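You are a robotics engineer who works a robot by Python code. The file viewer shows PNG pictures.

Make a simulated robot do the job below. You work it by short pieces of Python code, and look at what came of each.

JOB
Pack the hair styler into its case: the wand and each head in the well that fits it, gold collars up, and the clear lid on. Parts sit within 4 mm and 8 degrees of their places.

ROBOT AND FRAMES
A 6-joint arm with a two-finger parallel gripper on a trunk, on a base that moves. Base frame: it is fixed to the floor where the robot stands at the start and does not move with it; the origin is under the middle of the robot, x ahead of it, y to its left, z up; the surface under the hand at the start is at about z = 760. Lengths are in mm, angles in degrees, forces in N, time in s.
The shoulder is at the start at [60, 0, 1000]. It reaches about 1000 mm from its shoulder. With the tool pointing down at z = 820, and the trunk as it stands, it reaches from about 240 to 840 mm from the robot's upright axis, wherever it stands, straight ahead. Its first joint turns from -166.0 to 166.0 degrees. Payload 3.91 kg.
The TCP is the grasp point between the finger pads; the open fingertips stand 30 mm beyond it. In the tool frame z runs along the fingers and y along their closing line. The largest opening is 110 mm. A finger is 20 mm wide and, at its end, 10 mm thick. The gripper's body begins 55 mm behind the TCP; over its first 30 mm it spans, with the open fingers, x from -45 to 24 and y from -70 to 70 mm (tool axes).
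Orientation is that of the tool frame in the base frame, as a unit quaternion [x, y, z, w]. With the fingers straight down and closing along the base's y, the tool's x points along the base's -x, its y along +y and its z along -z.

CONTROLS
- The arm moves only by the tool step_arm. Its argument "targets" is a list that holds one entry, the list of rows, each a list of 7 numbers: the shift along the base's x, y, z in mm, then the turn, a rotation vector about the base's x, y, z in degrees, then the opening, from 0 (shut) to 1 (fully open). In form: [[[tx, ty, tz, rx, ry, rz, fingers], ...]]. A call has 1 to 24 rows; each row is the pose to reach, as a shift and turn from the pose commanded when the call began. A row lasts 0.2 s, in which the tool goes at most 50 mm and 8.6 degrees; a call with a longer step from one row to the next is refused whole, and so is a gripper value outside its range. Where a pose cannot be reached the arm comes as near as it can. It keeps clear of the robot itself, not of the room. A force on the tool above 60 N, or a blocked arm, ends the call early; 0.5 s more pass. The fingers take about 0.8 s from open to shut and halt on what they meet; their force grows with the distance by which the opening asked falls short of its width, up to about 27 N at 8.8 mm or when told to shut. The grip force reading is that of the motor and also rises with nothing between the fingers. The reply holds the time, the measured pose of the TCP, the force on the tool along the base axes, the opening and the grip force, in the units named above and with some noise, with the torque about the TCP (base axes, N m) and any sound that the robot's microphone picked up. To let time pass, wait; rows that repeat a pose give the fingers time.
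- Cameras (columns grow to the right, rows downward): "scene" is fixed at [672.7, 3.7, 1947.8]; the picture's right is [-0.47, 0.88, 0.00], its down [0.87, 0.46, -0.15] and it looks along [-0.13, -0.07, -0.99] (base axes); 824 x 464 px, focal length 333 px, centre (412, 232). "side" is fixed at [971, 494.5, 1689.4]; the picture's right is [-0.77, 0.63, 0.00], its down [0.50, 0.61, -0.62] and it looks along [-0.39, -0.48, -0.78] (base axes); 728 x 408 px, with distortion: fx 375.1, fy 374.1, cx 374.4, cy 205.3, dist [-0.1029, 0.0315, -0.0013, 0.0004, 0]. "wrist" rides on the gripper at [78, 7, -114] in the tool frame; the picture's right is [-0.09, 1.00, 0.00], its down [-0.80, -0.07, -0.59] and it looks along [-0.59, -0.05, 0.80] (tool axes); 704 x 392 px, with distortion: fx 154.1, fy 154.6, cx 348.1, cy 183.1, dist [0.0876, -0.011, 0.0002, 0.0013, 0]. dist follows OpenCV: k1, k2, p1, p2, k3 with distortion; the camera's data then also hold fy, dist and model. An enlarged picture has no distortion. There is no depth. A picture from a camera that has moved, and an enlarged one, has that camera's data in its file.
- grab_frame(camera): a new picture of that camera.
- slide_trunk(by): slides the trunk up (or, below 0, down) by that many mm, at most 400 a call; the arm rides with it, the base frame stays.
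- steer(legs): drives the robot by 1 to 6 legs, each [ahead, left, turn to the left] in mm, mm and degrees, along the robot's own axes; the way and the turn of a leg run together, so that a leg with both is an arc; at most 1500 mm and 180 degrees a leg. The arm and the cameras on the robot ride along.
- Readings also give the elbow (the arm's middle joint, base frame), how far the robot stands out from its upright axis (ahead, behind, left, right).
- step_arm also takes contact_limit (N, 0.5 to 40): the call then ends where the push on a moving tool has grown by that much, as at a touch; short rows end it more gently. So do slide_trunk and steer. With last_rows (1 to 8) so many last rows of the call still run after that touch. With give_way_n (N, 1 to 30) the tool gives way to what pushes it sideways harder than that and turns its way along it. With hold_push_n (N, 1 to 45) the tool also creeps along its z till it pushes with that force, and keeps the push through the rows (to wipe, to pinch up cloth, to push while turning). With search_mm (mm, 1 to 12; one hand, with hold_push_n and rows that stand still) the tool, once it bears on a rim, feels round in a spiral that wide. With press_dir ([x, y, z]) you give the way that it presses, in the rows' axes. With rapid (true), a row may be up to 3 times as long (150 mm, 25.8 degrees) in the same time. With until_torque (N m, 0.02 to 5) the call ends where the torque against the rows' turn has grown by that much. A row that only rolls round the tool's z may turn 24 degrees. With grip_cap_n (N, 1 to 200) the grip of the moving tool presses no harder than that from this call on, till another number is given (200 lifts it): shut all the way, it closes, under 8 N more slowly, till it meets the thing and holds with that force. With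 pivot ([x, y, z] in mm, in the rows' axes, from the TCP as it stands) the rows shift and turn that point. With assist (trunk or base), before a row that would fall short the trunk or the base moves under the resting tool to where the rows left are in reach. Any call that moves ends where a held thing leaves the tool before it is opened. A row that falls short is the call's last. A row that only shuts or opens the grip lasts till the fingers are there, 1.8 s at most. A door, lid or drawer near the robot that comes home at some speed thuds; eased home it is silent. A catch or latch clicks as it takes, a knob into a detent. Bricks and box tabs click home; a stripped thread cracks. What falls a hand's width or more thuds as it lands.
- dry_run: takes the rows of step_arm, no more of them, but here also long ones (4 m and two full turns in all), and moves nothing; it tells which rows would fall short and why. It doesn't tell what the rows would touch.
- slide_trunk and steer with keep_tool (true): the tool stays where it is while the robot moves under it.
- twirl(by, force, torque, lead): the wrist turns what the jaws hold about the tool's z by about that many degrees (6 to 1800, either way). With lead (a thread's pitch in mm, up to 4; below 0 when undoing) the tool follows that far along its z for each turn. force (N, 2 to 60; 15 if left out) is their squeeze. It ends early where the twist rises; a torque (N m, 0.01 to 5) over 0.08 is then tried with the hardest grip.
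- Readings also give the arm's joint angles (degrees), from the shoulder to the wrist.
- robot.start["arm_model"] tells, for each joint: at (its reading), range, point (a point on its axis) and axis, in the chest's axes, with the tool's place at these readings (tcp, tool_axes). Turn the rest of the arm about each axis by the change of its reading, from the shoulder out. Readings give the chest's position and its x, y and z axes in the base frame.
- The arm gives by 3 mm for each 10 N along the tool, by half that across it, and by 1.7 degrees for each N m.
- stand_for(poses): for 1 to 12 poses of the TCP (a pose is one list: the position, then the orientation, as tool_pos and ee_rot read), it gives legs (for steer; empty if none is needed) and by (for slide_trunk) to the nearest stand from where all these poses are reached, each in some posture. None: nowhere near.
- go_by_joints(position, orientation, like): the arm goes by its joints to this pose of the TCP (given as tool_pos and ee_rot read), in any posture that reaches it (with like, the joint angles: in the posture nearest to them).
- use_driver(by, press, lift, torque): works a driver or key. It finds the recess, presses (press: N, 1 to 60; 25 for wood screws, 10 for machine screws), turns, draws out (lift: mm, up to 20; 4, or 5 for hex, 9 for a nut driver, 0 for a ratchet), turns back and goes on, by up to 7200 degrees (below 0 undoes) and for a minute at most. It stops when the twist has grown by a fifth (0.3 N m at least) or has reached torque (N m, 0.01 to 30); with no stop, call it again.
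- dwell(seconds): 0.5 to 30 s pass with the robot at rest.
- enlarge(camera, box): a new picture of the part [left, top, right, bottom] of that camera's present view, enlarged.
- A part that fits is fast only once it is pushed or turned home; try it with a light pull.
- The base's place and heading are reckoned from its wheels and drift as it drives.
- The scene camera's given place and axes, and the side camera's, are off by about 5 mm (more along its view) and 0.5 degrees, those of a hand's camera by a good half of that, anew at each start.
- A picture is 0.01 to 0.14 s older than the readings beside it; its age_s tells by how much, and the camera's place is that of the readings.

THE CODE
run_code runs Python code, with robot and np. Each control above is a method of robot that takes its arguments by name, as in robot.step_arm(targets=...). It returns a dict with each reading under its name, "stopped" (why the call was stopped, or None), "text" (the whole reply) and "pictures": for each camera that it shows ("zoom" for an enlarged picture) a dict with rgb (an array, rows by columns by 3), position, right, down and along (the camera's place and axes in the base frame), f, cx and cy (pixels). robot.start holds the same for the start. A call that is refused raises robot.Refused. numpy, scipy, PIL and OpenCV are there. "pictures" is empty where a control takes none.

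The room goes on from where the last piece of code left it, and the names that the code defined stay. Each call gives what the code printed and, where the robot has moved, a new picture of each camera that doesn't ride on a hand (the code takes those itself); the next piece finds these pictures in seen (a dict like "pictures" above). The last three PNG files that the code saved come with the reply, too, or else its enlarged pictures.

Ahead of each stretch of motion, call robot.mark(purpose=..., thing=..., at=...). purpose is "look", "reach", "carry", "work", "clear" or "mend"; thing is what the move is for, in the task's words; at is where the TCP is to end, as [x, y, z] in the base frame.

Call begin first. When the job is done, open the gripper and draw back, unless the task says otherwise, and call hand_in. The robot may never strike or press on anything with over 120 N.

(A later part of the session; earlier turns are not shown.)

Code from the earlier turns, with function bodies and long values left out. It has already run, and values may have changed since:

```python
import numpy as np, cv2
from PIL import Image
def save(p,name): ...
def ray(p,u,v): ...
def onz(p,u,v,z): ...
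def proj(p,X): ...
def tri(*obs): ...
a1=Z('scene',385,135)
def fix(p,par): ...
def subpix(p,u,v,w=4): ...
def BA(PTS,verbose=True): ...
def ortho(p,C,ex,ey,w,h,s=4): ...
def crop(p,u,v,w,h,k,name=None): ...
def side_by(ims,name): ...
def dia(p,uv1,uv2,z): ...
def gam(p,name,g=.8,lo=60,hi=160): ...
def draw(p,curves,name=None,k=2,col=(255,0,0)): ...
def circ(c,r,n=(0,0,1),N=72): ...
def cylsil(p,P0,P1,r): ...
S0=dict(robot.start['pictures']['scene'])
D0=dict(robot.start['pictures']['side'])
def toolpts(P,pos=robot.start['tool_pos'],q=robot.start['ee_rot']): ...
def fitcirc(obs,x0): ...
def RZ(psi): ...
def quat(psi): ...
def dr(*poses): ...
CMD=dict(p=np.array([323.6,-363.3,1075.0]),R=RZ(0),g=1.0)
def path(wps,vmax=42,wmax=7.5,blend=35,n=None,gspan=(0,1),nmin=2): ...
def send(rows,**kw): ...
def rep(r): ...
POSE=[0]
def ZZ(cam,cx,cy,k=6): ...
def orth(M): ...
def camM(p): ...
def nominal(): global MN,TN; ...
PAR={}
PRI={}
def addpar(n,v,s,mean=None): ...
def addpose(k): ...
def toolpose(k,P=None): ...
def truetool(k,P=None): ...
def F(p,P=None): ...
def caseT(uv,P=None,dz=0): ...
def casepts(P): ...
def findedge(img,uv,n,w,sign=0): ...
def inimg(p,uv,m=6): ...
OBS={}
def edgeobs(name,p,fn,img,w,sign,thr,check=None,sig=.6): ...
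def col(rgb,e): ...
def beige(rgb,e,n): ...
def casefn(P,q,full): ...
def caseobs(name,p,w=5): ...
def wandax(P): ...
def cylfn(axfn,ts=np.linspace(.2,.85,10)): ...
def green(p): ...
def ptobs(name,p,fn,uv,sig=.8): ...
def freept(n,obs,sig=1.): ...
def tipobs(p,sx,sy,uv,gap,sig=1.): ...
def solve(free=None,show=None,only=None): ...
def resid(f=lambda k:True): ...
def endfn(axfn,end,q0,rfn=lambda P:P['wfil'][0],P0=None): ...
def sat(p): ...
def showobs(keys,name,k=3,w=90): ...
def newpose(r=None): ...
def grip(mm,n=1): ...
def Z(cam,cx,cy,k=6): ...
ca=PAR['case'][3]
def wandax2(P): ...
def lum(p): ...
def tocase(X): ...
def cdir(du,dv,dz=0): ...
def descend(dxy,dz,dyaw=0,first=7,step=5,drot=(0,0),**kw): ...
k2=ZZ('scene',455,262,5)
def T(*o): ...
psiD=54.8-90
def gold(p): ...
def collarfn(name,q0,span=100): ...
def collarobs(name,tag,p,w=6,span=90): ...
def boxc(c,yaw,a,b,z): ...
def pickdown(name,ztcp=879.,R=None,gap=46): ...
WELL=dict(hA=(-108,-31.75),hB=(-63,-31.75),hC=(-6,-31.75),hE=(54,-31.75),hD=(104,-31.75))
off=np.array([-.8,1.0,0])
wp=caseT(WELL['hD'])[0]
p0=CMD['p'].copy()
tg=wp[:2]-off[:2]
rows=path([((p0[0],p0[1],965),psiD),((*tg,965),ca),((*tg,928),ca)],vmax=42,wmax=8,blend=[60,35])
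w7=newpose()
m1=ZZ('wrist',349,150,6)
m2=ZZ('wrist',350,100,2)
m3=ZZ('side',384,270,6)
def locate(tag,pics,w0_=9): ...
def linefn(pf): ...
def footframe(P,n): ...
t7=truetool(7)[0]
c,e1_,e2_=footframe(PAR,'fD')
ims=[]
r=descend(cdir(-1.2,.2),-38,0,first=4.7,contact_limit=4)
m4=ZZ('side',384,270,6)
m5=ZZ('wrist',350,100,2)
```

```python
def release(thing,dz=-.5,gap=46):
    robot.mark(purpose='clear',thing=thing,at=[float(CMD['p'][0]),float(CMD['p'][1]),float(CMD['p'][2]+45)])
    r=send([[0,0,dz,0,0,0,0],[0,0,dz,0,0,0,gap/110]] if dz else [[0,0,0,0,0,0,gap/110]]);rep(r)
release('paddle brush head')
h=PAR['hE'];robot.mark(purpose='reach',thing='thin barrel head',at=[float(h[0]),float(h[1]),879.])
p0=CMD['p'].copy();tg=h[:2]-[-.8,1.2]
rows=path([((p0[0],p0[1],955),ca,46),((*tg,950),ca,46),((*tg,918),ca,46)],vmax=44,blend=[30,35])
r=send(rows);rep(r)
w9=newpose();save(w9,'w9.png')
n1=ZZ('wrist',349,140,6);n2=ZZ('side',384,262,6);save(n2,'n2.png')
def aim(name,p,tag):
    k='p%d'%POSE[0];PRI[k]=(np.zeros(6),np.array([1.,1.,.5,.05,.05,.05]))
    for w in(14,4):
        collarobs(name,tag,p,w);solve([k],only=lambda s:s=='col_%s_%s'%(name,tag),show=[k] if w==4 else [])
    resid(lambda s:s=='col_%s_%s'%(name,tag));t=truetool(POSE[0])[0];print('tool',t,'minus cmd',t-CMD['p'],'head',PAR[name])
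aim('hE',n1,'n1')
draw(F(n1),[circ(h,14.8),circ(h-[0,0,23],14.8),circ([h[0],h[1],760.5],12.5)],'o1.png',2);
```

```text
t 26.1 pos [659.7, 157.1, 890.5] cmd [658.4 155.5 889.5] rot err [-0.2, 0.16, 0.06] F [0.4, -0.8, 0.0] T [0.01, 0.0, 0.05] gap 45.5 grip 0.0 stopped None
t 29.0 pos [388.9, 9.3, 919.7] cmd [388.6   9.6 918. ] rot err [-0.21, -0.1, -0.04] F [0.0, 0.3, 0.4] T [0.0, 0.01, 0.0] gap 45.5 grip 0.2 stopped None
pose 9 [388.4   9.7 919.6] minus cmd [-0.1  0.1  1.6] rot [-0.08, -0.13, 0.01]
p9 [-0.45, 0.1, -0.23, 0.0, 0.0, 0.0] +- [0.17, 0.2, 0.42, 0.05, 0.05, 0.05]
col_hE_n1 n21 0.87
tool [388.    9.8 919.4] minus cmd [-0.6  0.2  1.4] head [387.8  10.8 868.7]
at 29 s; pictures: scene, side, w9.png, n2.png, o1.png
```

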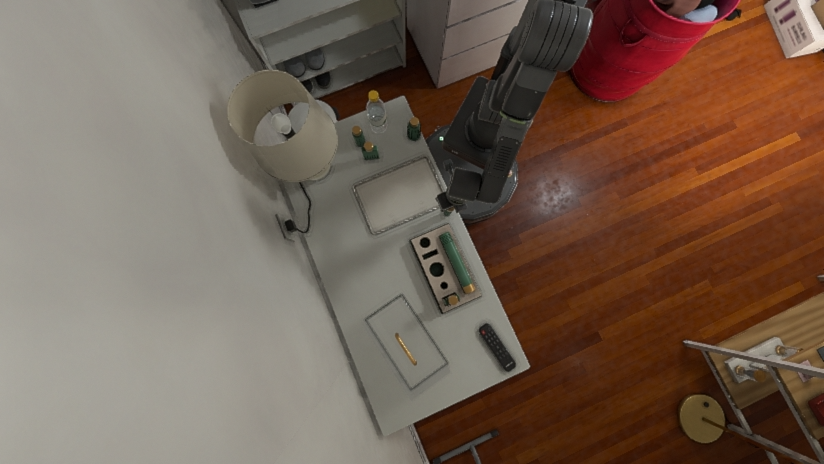

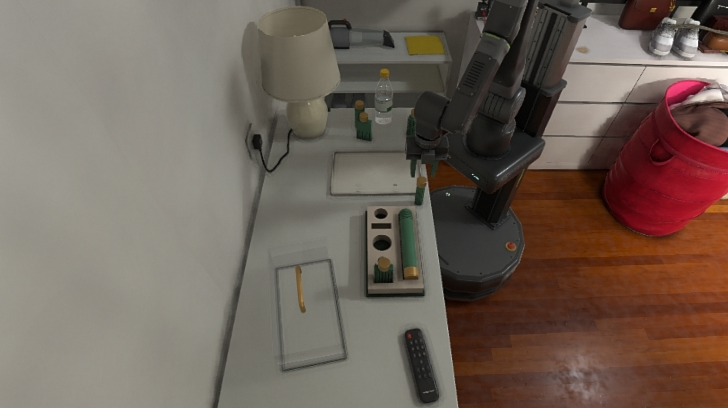

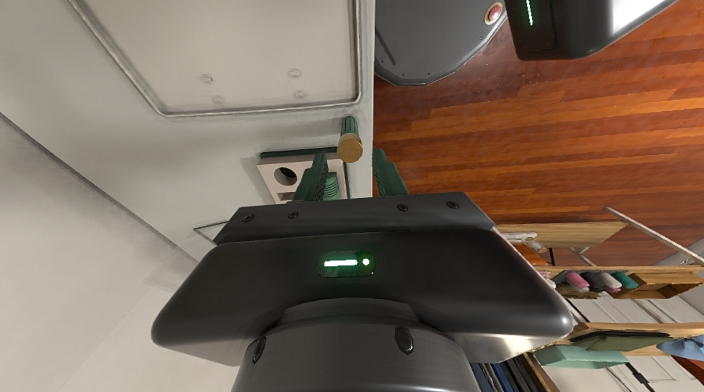

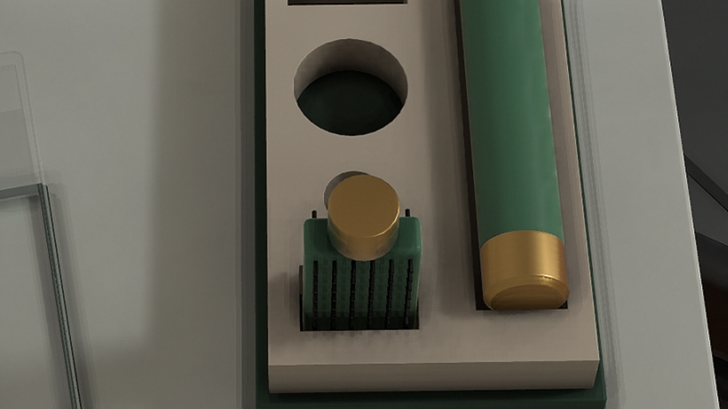

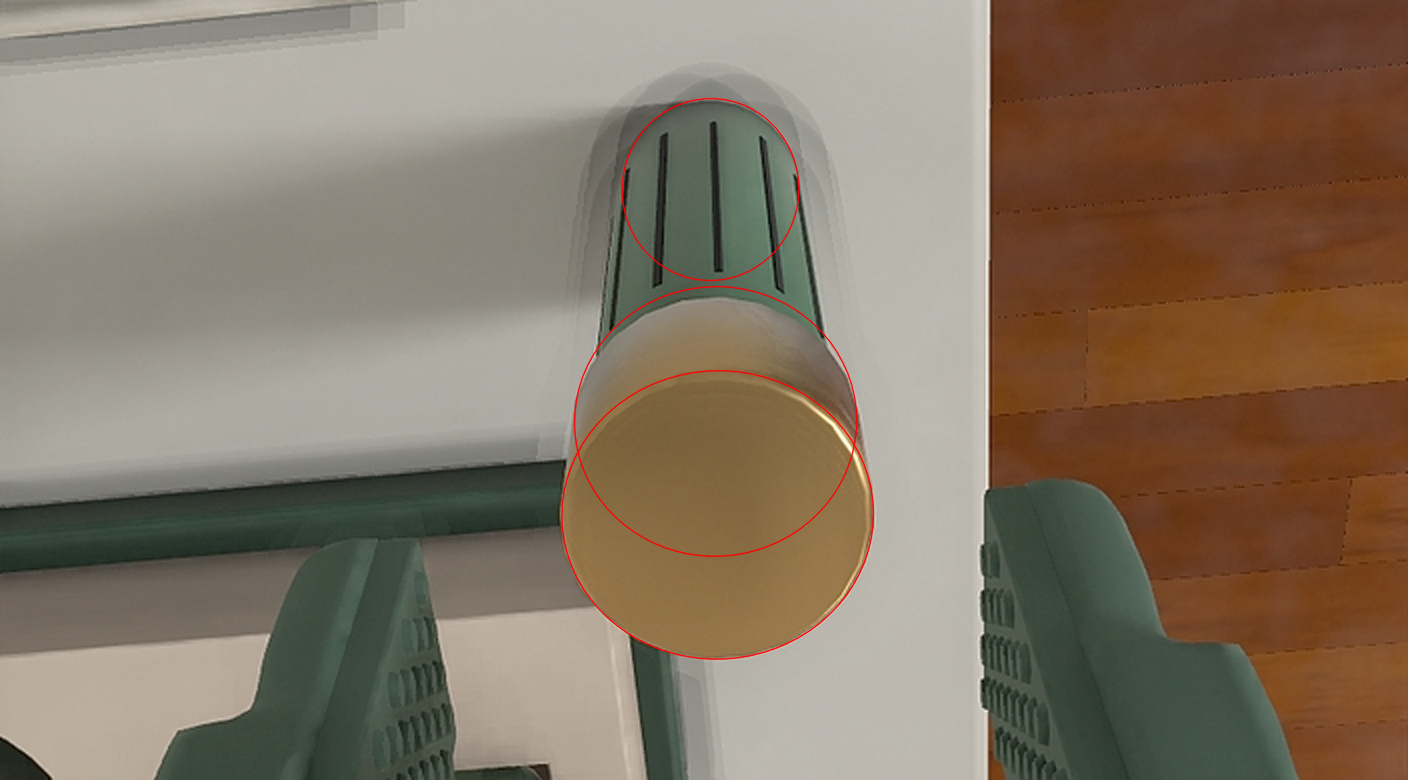

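```python
r=pickdown('hE',gap=44)
w10=newpose();o1_=ZZ('wrist',349,150,6);save(o1_,'o1.png')
```

```text
delta [ -0.2   1.  -40.4]
t 32.1 pos [388.1, 11.8, 877.0] cmd [388.3  10.5 877.6] rot err [-0.36, 0.21, -0.04] F [-0.4, -0.1, 1.2] T [-0.02, 0.02, -0.02] gap 28.7 grip 26.8 stopped None
pose 10 [387.8  11.9 877.5] minus cmd [-0.5  1.4 -0.1] rot [-0.19, 0.1, -0.06]
at 32 s; pictures: scene, side, o1.png
```

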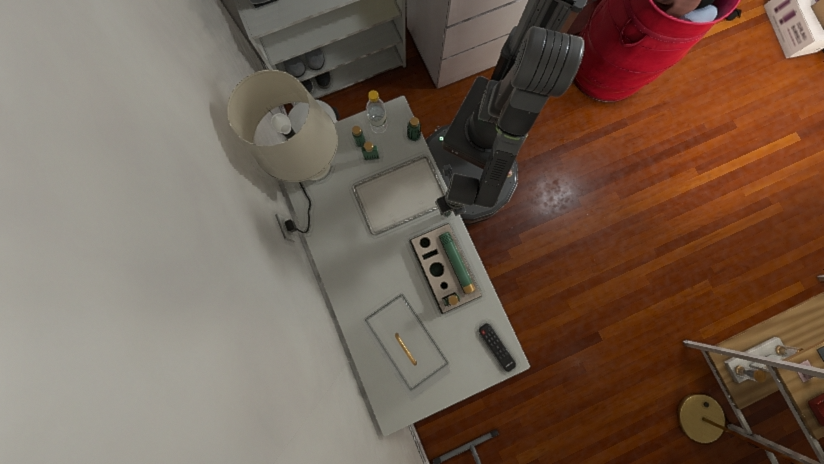

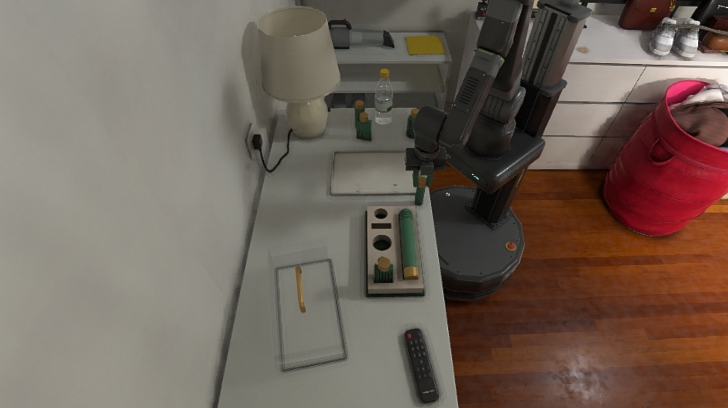

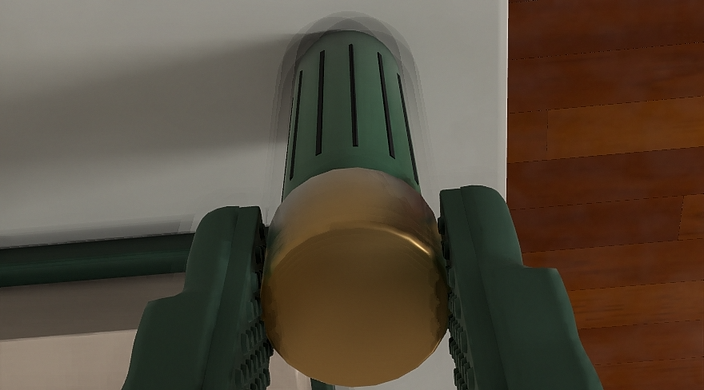

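```python
wp=caseT(WELL['hE'])[0]
robot.mark(purpose='carry',thing='thin barrel head',at=[float(wp[0]),float(wp[1]),889.5])
p0=CMD['p'].copy();tg=wp[:2]-[-.3,1.8]
rows=path([((p0[0],p0[1],975),ca),((*tg,970),ca),((*tg,926),ca)],vmax=40,wmax=8,blend=[40,35])
r=send(rows);rep(r)
w11=newpose()
p1=ZZ('wrist',349,140,6);p2=ZZ('wrist',350,100,2);save(p2,'p2.png')
locate('p',[p2])
def footcirc(name,p,R,L,span=75,w=10,img=None,sign=1):
    t,Rr=truetool(POSE[0]);addpar(name,[t[0],t[1],t[2]-L],[5,5,.01]);q0=F(p);v=q0['position']-t;ph=np.arctan2(v[1],v[0])+np.radians(np.linspace(-span,span,25));n=np.c_[np.cos(ph),np.sin(ph),0*ph]
    def fn(P,q,full):
        X=P[name]+R*n+[0,0,1.0]
        return X if not full else (X,X-.3*n,X+.3*np.c_[-n[:,1],n[:,0],0*ph])
    for ww in(w,4):
        edgeobs(name,p,fn,green(p) if img is None else img,ww,sign,.8);solve([name],only=lambda s:s==name,show=[])
    resid(lambda s:s==name);c=PAR[name];print('foot in case',tocase(c))
    im=draw(F(p),[circ(c+[0,0,1],R)],None,4);u,v=(proj(F(p),c)[0]*4).astype(int)
    for e in OBS[name][3]:cv2.circle(im,tuple(np.round(e*4-.5).astype(int).tolist()),2,(255,255,0),-1)
    Image.fromarray(im[max(0,v-600):v+300,max(0,u-600):u+600]).save('foot.png');return tocase(c)
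fc=footcirc('fE',p1,12.5,117.2)
```

```text
t 34.8 pos [628.0, 117.6, 926.2] cmd [627.8 116.3 926. ] rot err [-0.2, 0.16, -0.04] F [0.5, -0.1, 0.1] T [0.02, 0.02, 0.01] gap 28.7 grip 26.8 stopped None
pose 11 [629.1 116.3 926.1] minus cmd [1.3 0.1 0.1] rot [-0.15, 0.07, -0.02]
p11 [-2.12, 0.57, -0.06, 0.01, 0.02, -0.03] +- [0.15, 0.15, 0.36, 0.05, 0.05, 0.05]
case_p0 n41 0.45
tool in case [ 52.8 -32.  125.9] minus cmd [-0.8  0.6  0. ]
fE n25 1.42
foot in case [ 51.5 -32.8   8.7]
at 35 s; pictures: scene, side, p2.png, foot.png
```

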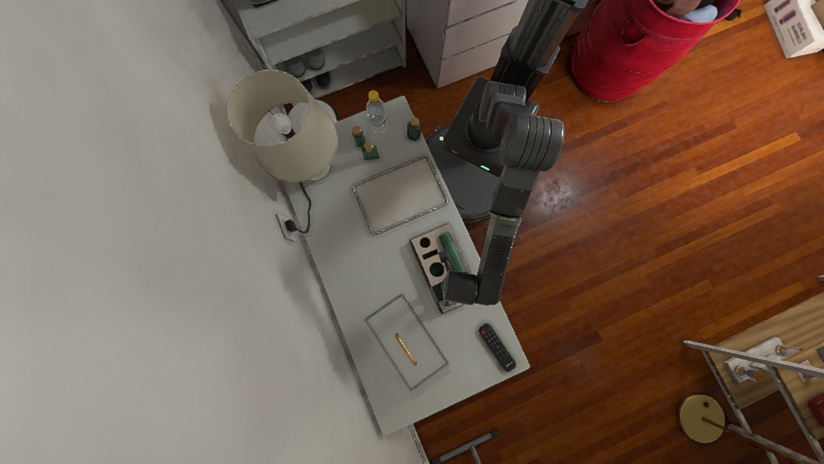

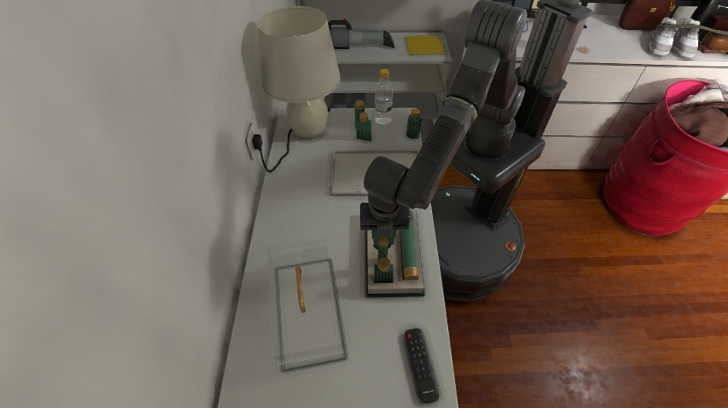

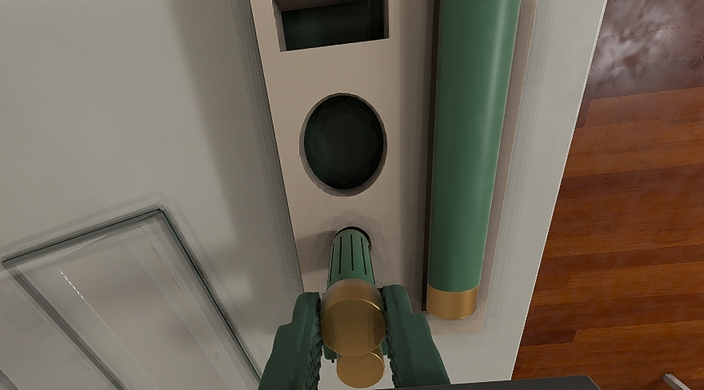

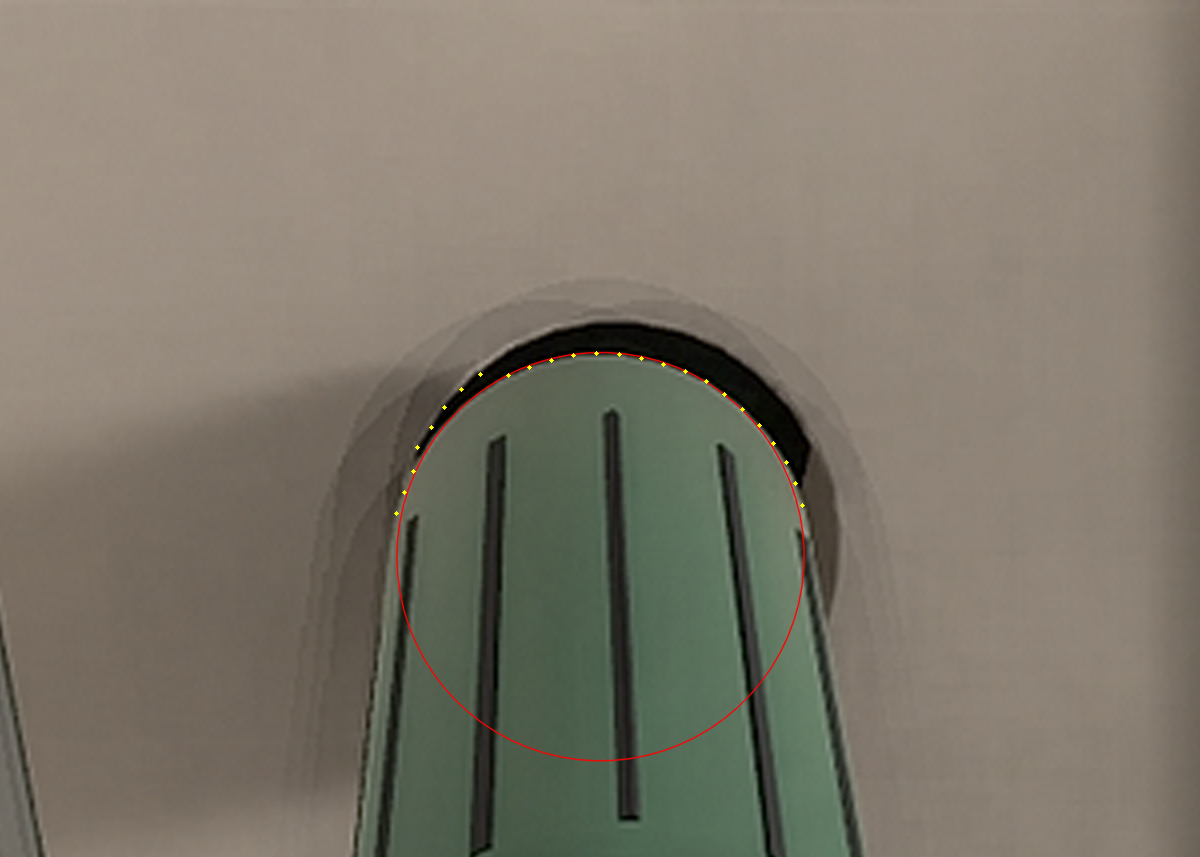

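```python
dxy=cdir(2.3,.95)-[0,.3,0]
r=descend(dxy,-37.5,0,first=4.6,contact_limit=4);rep(r)
w12=newpose();p3=ZZ('wrist',350,100,2);locate('q',[p3]);p4=ZZ('wrist',349,140,6);save(p4,'p4.png')
```

```text
t 36.7 pos [629.1, 119.9, 890.0] cmd [628.5 118.3 888.5] rot err [-0.36, 0.21, -0.04] F [0.1, -0.4, 3.5] T [-0.06, 0.01, -0.03] gap 28.7 grip 27.1 stopped None
pose 12 [629.3 120.5 889.6] minus cmd [0.8 2.1 1.1] rot [-0.21, 0.09, 0.05]
p12 [-1.86, -0.36, 0.69, -0.01, 0.02, -0.02] +- [0.12, 0.12, 0.32, 0.05, 0.05, 0.05]
case_q0 n32 0.30
tool in case [ 55.6 -30.4  90.2] minus cmd [-1.1  1.8  1.8]
at 37 s; pictures: scene, side, p4.png
```

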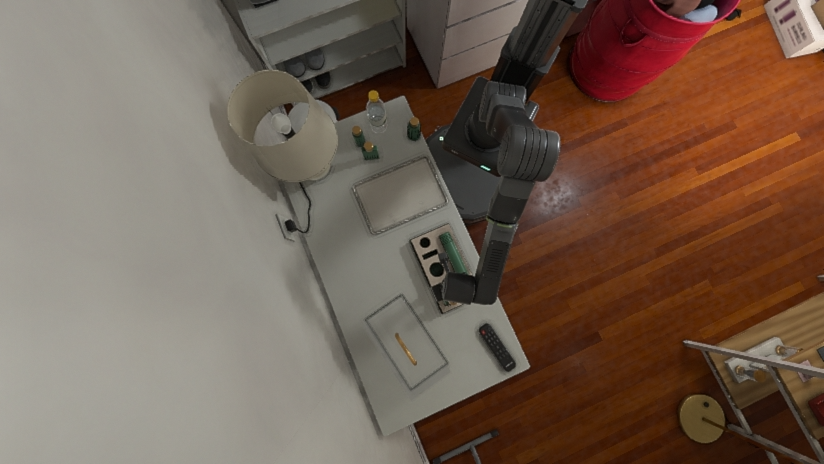

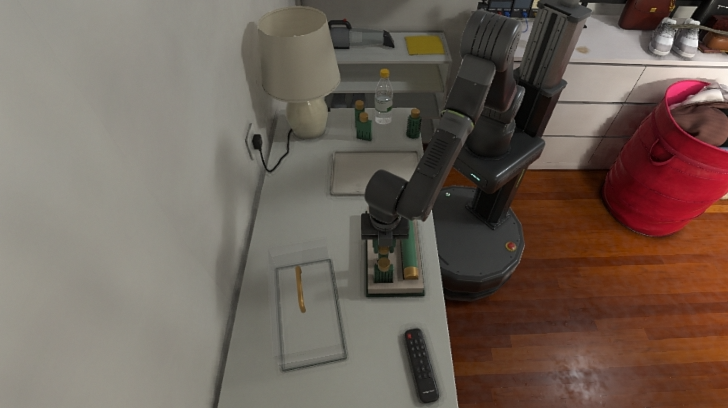

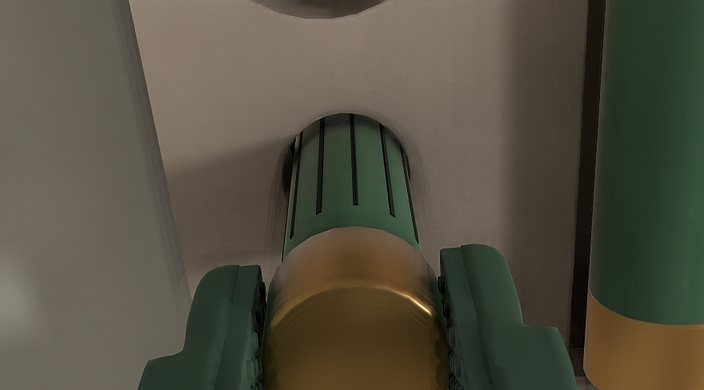

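```python
for a,b in(((442,146),(438,152)),((503,176),(493,193)),((538,104),(544,142))):print(T((S0,*a),(D0,*b)))
h=PAR['hC']
rows=[np.r_[np.array(p)-CMD['p'],0,0,0,.4].tolist() for p in((CMD['p'][0],CMD['p'][1],955),(400,-60,955),(h[0],h[1],955),(h[0],h[1],879))]
print(robot.dry_run(targets=[rows])['text'])
```

```text
(array([ 158.4, -125.9,  744.1]), [1.1, 1.1])
(array([158.1, 131.3, 749.1]), [0.4, 0.4])
(array([-128. ,  117.7,  806.6]), [2.5, 2.5])
every row is in reach
at 37 s; pictures: scene, side
```

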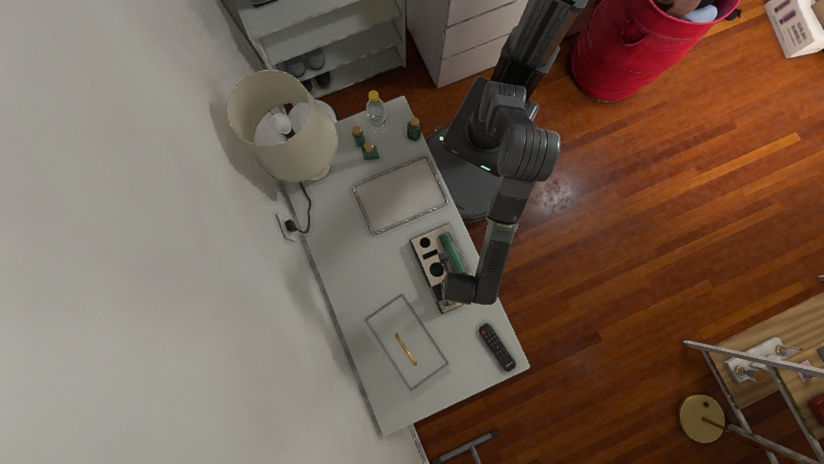

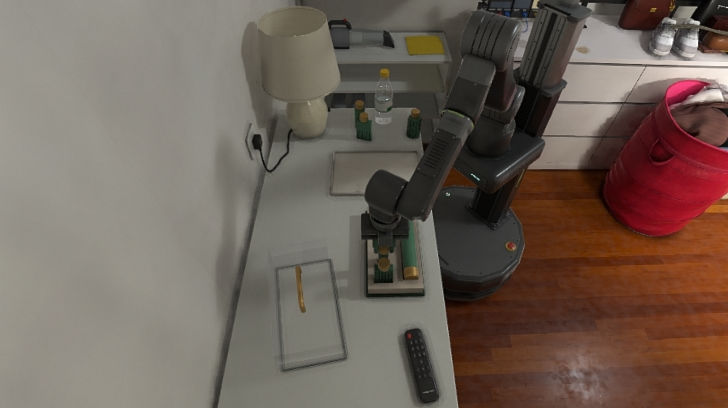

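```python
release('thin barrel head',dz=0)
h=PAR['hC'];robot.mark(purpose='reach',thing='round brush head',at=[float(h[0]),float(h[1]),879.])
p0=CMD['p'].copy();tg=h[:2]-[-.8,1.0]
rows=path([((p0[0],p0[1],955),ca,46),((*tg,950),ca,46),((*tg,918),ca,46)],vmax=44,blend=[30,35])
r=send(rows);rep(r)
w13=newpose();save(w13,'w13.png')
q1=ZZ('wrist',349,140,6);q2=ZZ('side',384,255,6);save(q2,'q2.png')
aim('hC',q1,'q1')
draw(F(q1),[circ(h,14.8),circ(h-[0,0,23],14.8),circ([h[0],h[1],761],25.6)],'o1.png',2);
```

```text
t 37.5 pos [628.0, 119.6, 887.7] cmd [628.5 118.3 888.5] rot err [-0.36, 0.21, -0.04] F [-0.1, -0.8, 0.4] T [0.0, -0.01, 0.01] gap 46.4 grip 0.1 stopped None
t 42.2 pos [178.5, -238.4, 918.4] cmd [ 178.  -240.6  918. ] rot err [-0.1, -0.05, -0.04] F [0.9, -1.1, -0.5] T [-0.03, -0.02, -0.01] gap 46.4 grip 0.0 stopped None
pose 13 [ 179.8 -239.9  919.5] minus cmd [1.8 0.7 1.5] rot [-0.03, -0.2, 0.0]
p13 [0.0, 0.0, 0.0, 0.0, 0.0, 0.0] +- [1.0, 1.0, 0.5, 0.05, 0.05, 0.05]

tool [ 179.8 -239.9  919.5] minus cmd [1.8 0.7 1.5] head [ 177.2 -239.6  869. ]
at 42 s; pictures: scene, side, w13.png, q2.png, o1.png
```

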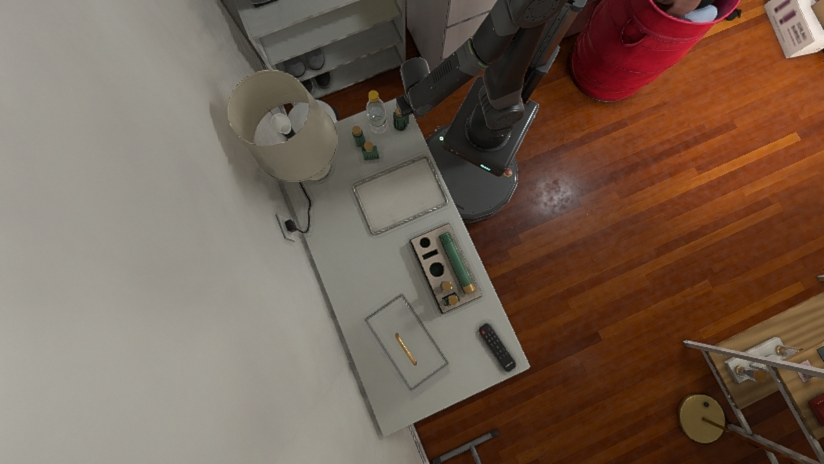

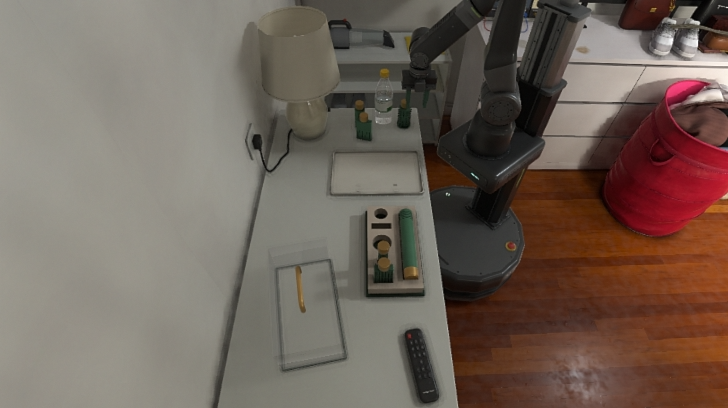

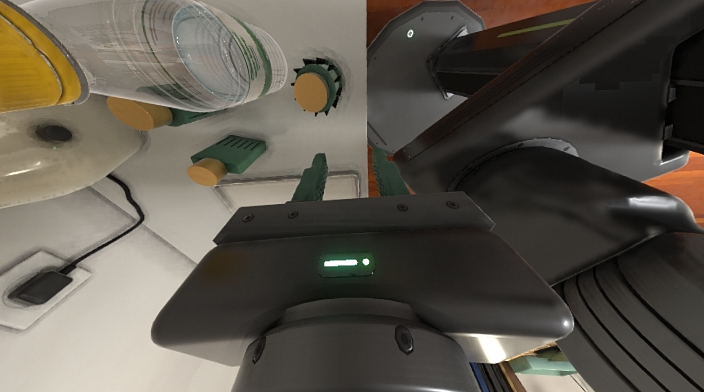

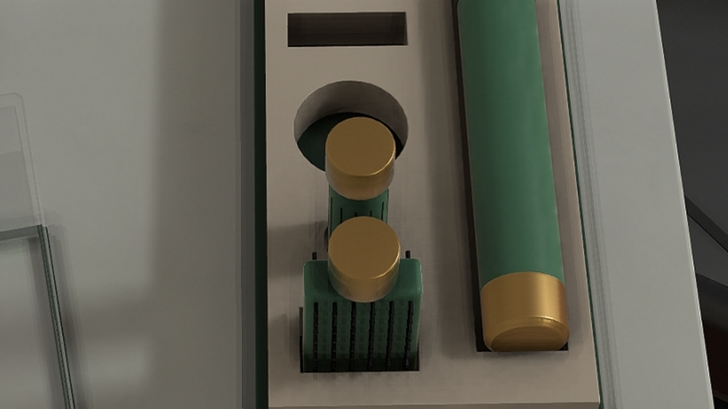

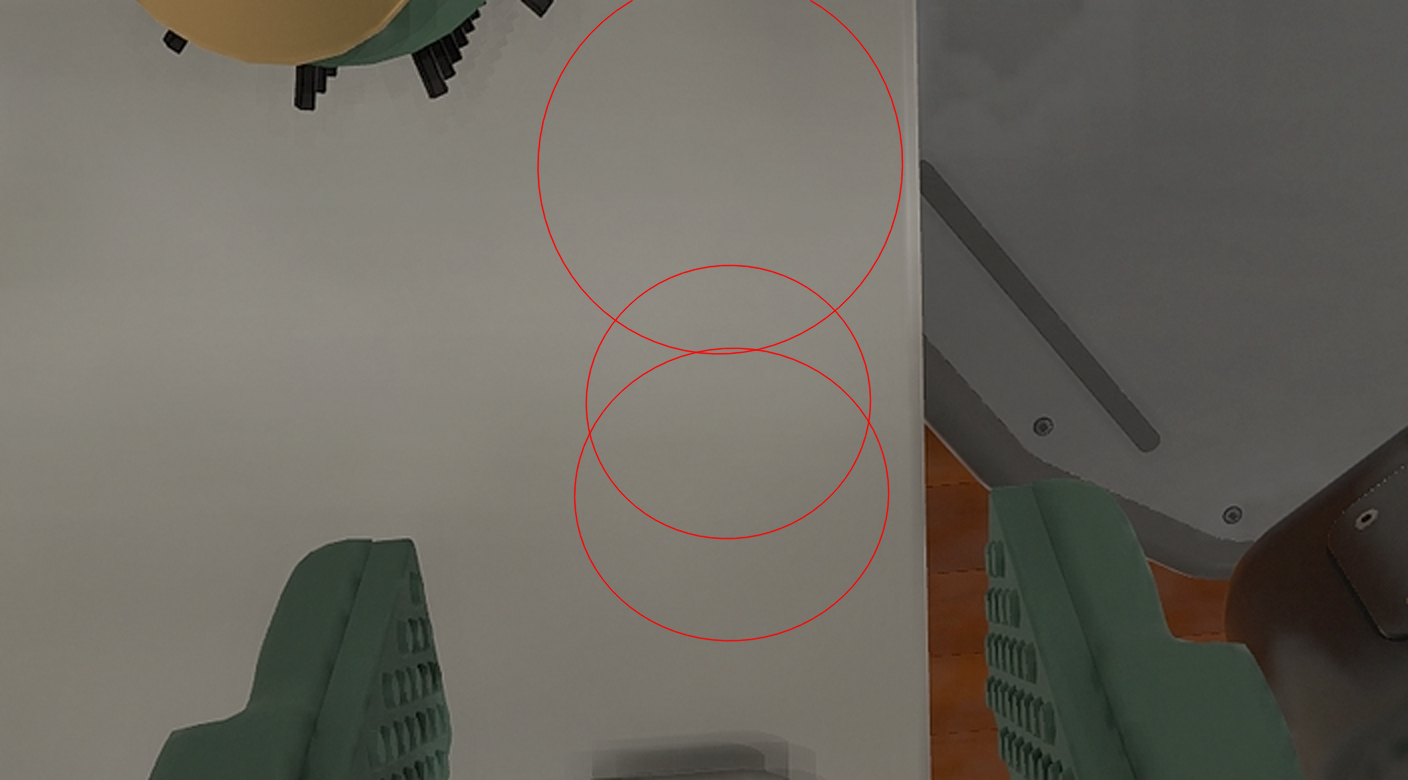

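```python
print(last['text']);print(rows.round(1))
q3=ZZ('scene',385,135,6);q4=ZZ('side',385,115,6);q5=ZZ('wrist',310,88,4)
Image.fromarray(np.vstack([a1['rgb'],q3['rgb']])).save('o1.png');save(q4,'q4.png');save(q5,'q5.png')
```

```text
time_s: 42.2
tool_pos: [178.5, -238.4, 918.4]
ee_rot: [-0.436, 0.9, -0.001, 0.0]
wrist_force: [0.9, -1.1, -0.5]
ft_torque: [-0.03, -0.02, -0.01]
finger_gap: 46.4
gripper_force: 0.0
joint angles: [49.2, 14.8, 0.0, 124.5, -0.2, 40.6, -100.8]
elbow: [101.1, -45.4, 1429.6]
joints allow a turn about the tool's z of: [270.0, -70.0]
trunk travel left (down, up): [-415.0, 125.0]
robot x, y, heading: [0.6, -0.1, -0.1]
stands out: [288.0, 280.0, 280.0, 321.0]
chest position: [0.3, 0.1, 1000.6]
chest axes: [[1.0, 0.0, 0.0001], [0.0, 1.0, 0.0006], [-0.0001, -0.0006, 1.0]]
[[   0.     0.     9.6    0.     0.     0.     0.4]
 [  -0.1   -0.    38.4    0.     0.     0.     0.4]
 [ -20.   -16.    66.1    0.     0.     0.     0.4]
 [ -53.1  -42.3   65.9    0.     0.     0.     0.4]
 [ -86.1  -68.6   65.5    0.     0.     0.     0.4]
 [-119.2  -95.    65.2    0.     0.     0.     0.4]
 [-152.2 -121.3   64.8    0.     0.     0.     0.4]
 [-185.3 -147.6   64.4    0.     0.     0.     0.4]
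 [-218.3 -174.    64.1    0.     0.     0.     0.4]
 [-251.4 -200.3   63.7    0.     0.     0.     0.4]
 [-284.4 -226.6   63.3    0.     0.     0.     0.4]
 [-317.5 -253.    63.     0.     0.     0.     0.4]
 [-350.5 -279.3   62.6    0.     0.     0.     0.4]
 [-383.6 -305.6   62.2    0.     0.     0.     0.4]
 [-416.6 -332.    61.9    0.     0.     0.     0.4]
 [-443.1 -353.1   54.8    0.     0.     0.     0.4]
 [-450.3 -358.8   36.5    0.     0.     0.     0.4]
 [-450.5 -358.9   29.5    0.     0.     0.     0.4]]
at 42 s; pictures: o1.png, q4.png, q5.png
```

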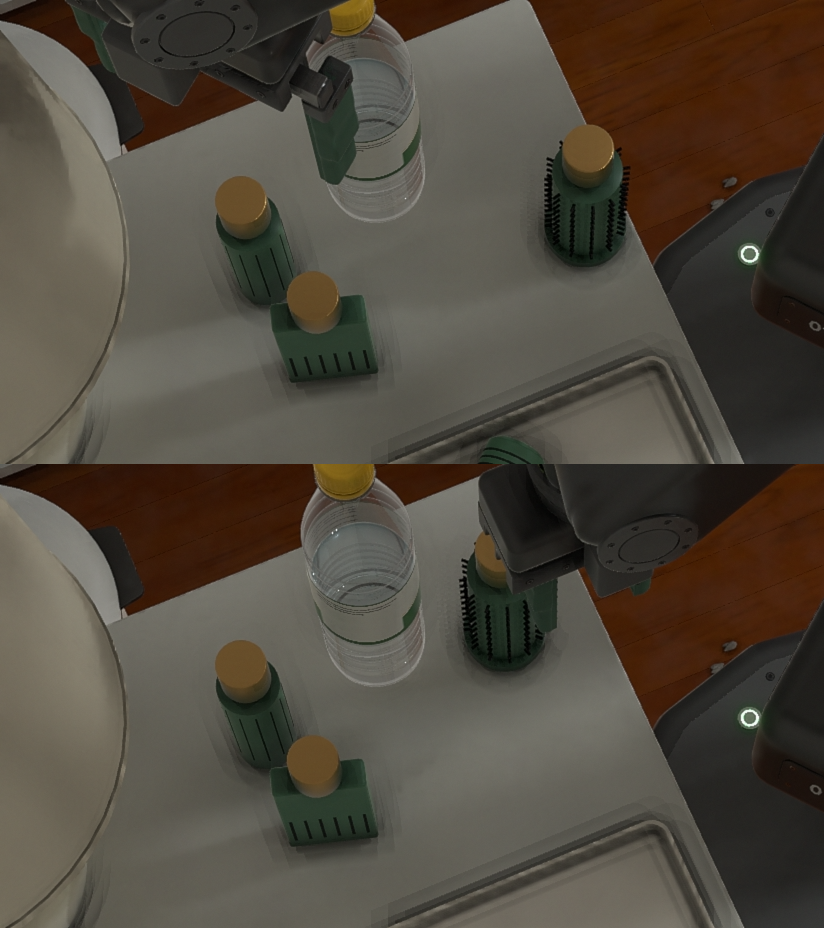

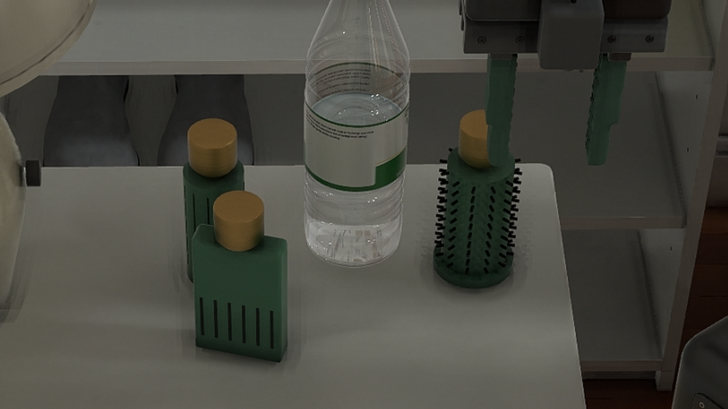

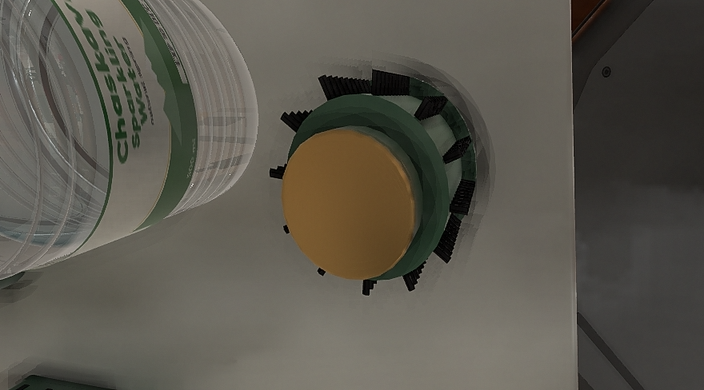

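```python
for n in list(OBS):
    if n.startswith('col_hC'):del OBS[n]
X,e=T((q5,348,204),(q4,483,125));print(X,e)
X=onz(F(q5),348,204,869);addpar('hC',X,[20,20,.5]);print(X)
q6=ZZ('wrist',225,160,5);q7=ZZ('side',385,92,5);q8=ZZ('side',420,80,6)
collarobs('hB','q6',q6,12);collarobs('hB','q4',q4,4);collarobs('hA','q4',q4,4);collarobs('hB','q3',q3,4);collarobs('hA','q3',q3,4)
for w in(8,4):
    collarobs('hC','q5',q5,w,span=180);solve(['hC','p13'],only=lambda k:k in('col_hC_q5','col_hB_q6'))
resid(lambda k:k.startswith('col_') and 'q' in k)
h=PAR['hC'];t,Rr=truetool(13);print('tool',t)
bc=T((q7,360,72),(q3,343,10))
prof=[(761,31),(800,32),(900,32),(920,29),(934,24),(950,17),(962,16),(981,15)]
BOT=np.array([213.5,-366.5])
def tb(x0,x1,y0,y1,z0,z1,t=t,Rr=Rr):
    c=lambda z:np.array([t+Rr@[x,y,z] for x,y in((x0,y0),(x0,y1),(x1,y1),(x1,y0),(x0,y0))]);a,b=c(z0),c(z1)
    return [a,b]+[np.array([a[i],b[i]]) for i in range(4)]
draw(F(q7),[circ([*BOT,z],r_) for z,r_ in prof]+[circ(h,14.8),circ([h[0],h[1],761],25.6)]+tb(-24,24,-54,54,-55,-75),'o1.png',2)
draw(F(q3),[circ([*BOT,z],r_) for z,r_ in prof]+[circ(h,14.8),circ([h[0],h[1],761],25.6)],'o2.png',2)
t4,R4=truetool(4)
draw(F(k2),tb(-24,24,-54,54,-55,-110,t4,R4)+tb(66,98,-7,21,-104,-135,t4,R4),'o3.png',2);
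```

```text
[ 166.9 -304.6  868.3] [0.4, 0.4]
[ 167. -305.  869.]
hC [165.75, -303.97, 869.99] +- [0.46, 0.19, 0.38]
p13 [-1.42, 0.1, -0.96, 0.01, 0.01, -0.01] +- [0.5, 0.19, 0.34, 0.05, 0.05, 0.05]
hC [165.76, -303.92, 870.08] +- [0.46, 0.19, 0.38]
p13 [-1.34, 0.08, -1.01, 0.01, 0.01, -0.01] +- [0.5, 0.19, 0.34, 0.05, 0.05, 0.05]
col_hB_q6 n21 0.48; col_hB_q4 n21 0.51; col_hA_q4 n21 0.47; col_hB_q3 n21 0.42; col_hA_q3 n21 0.56; col_hC_q5 n21 1.14
tool [ 178.4 -239.8  918.5]
at 42 s; pictures: o1.png, o2.png, o3.png
```

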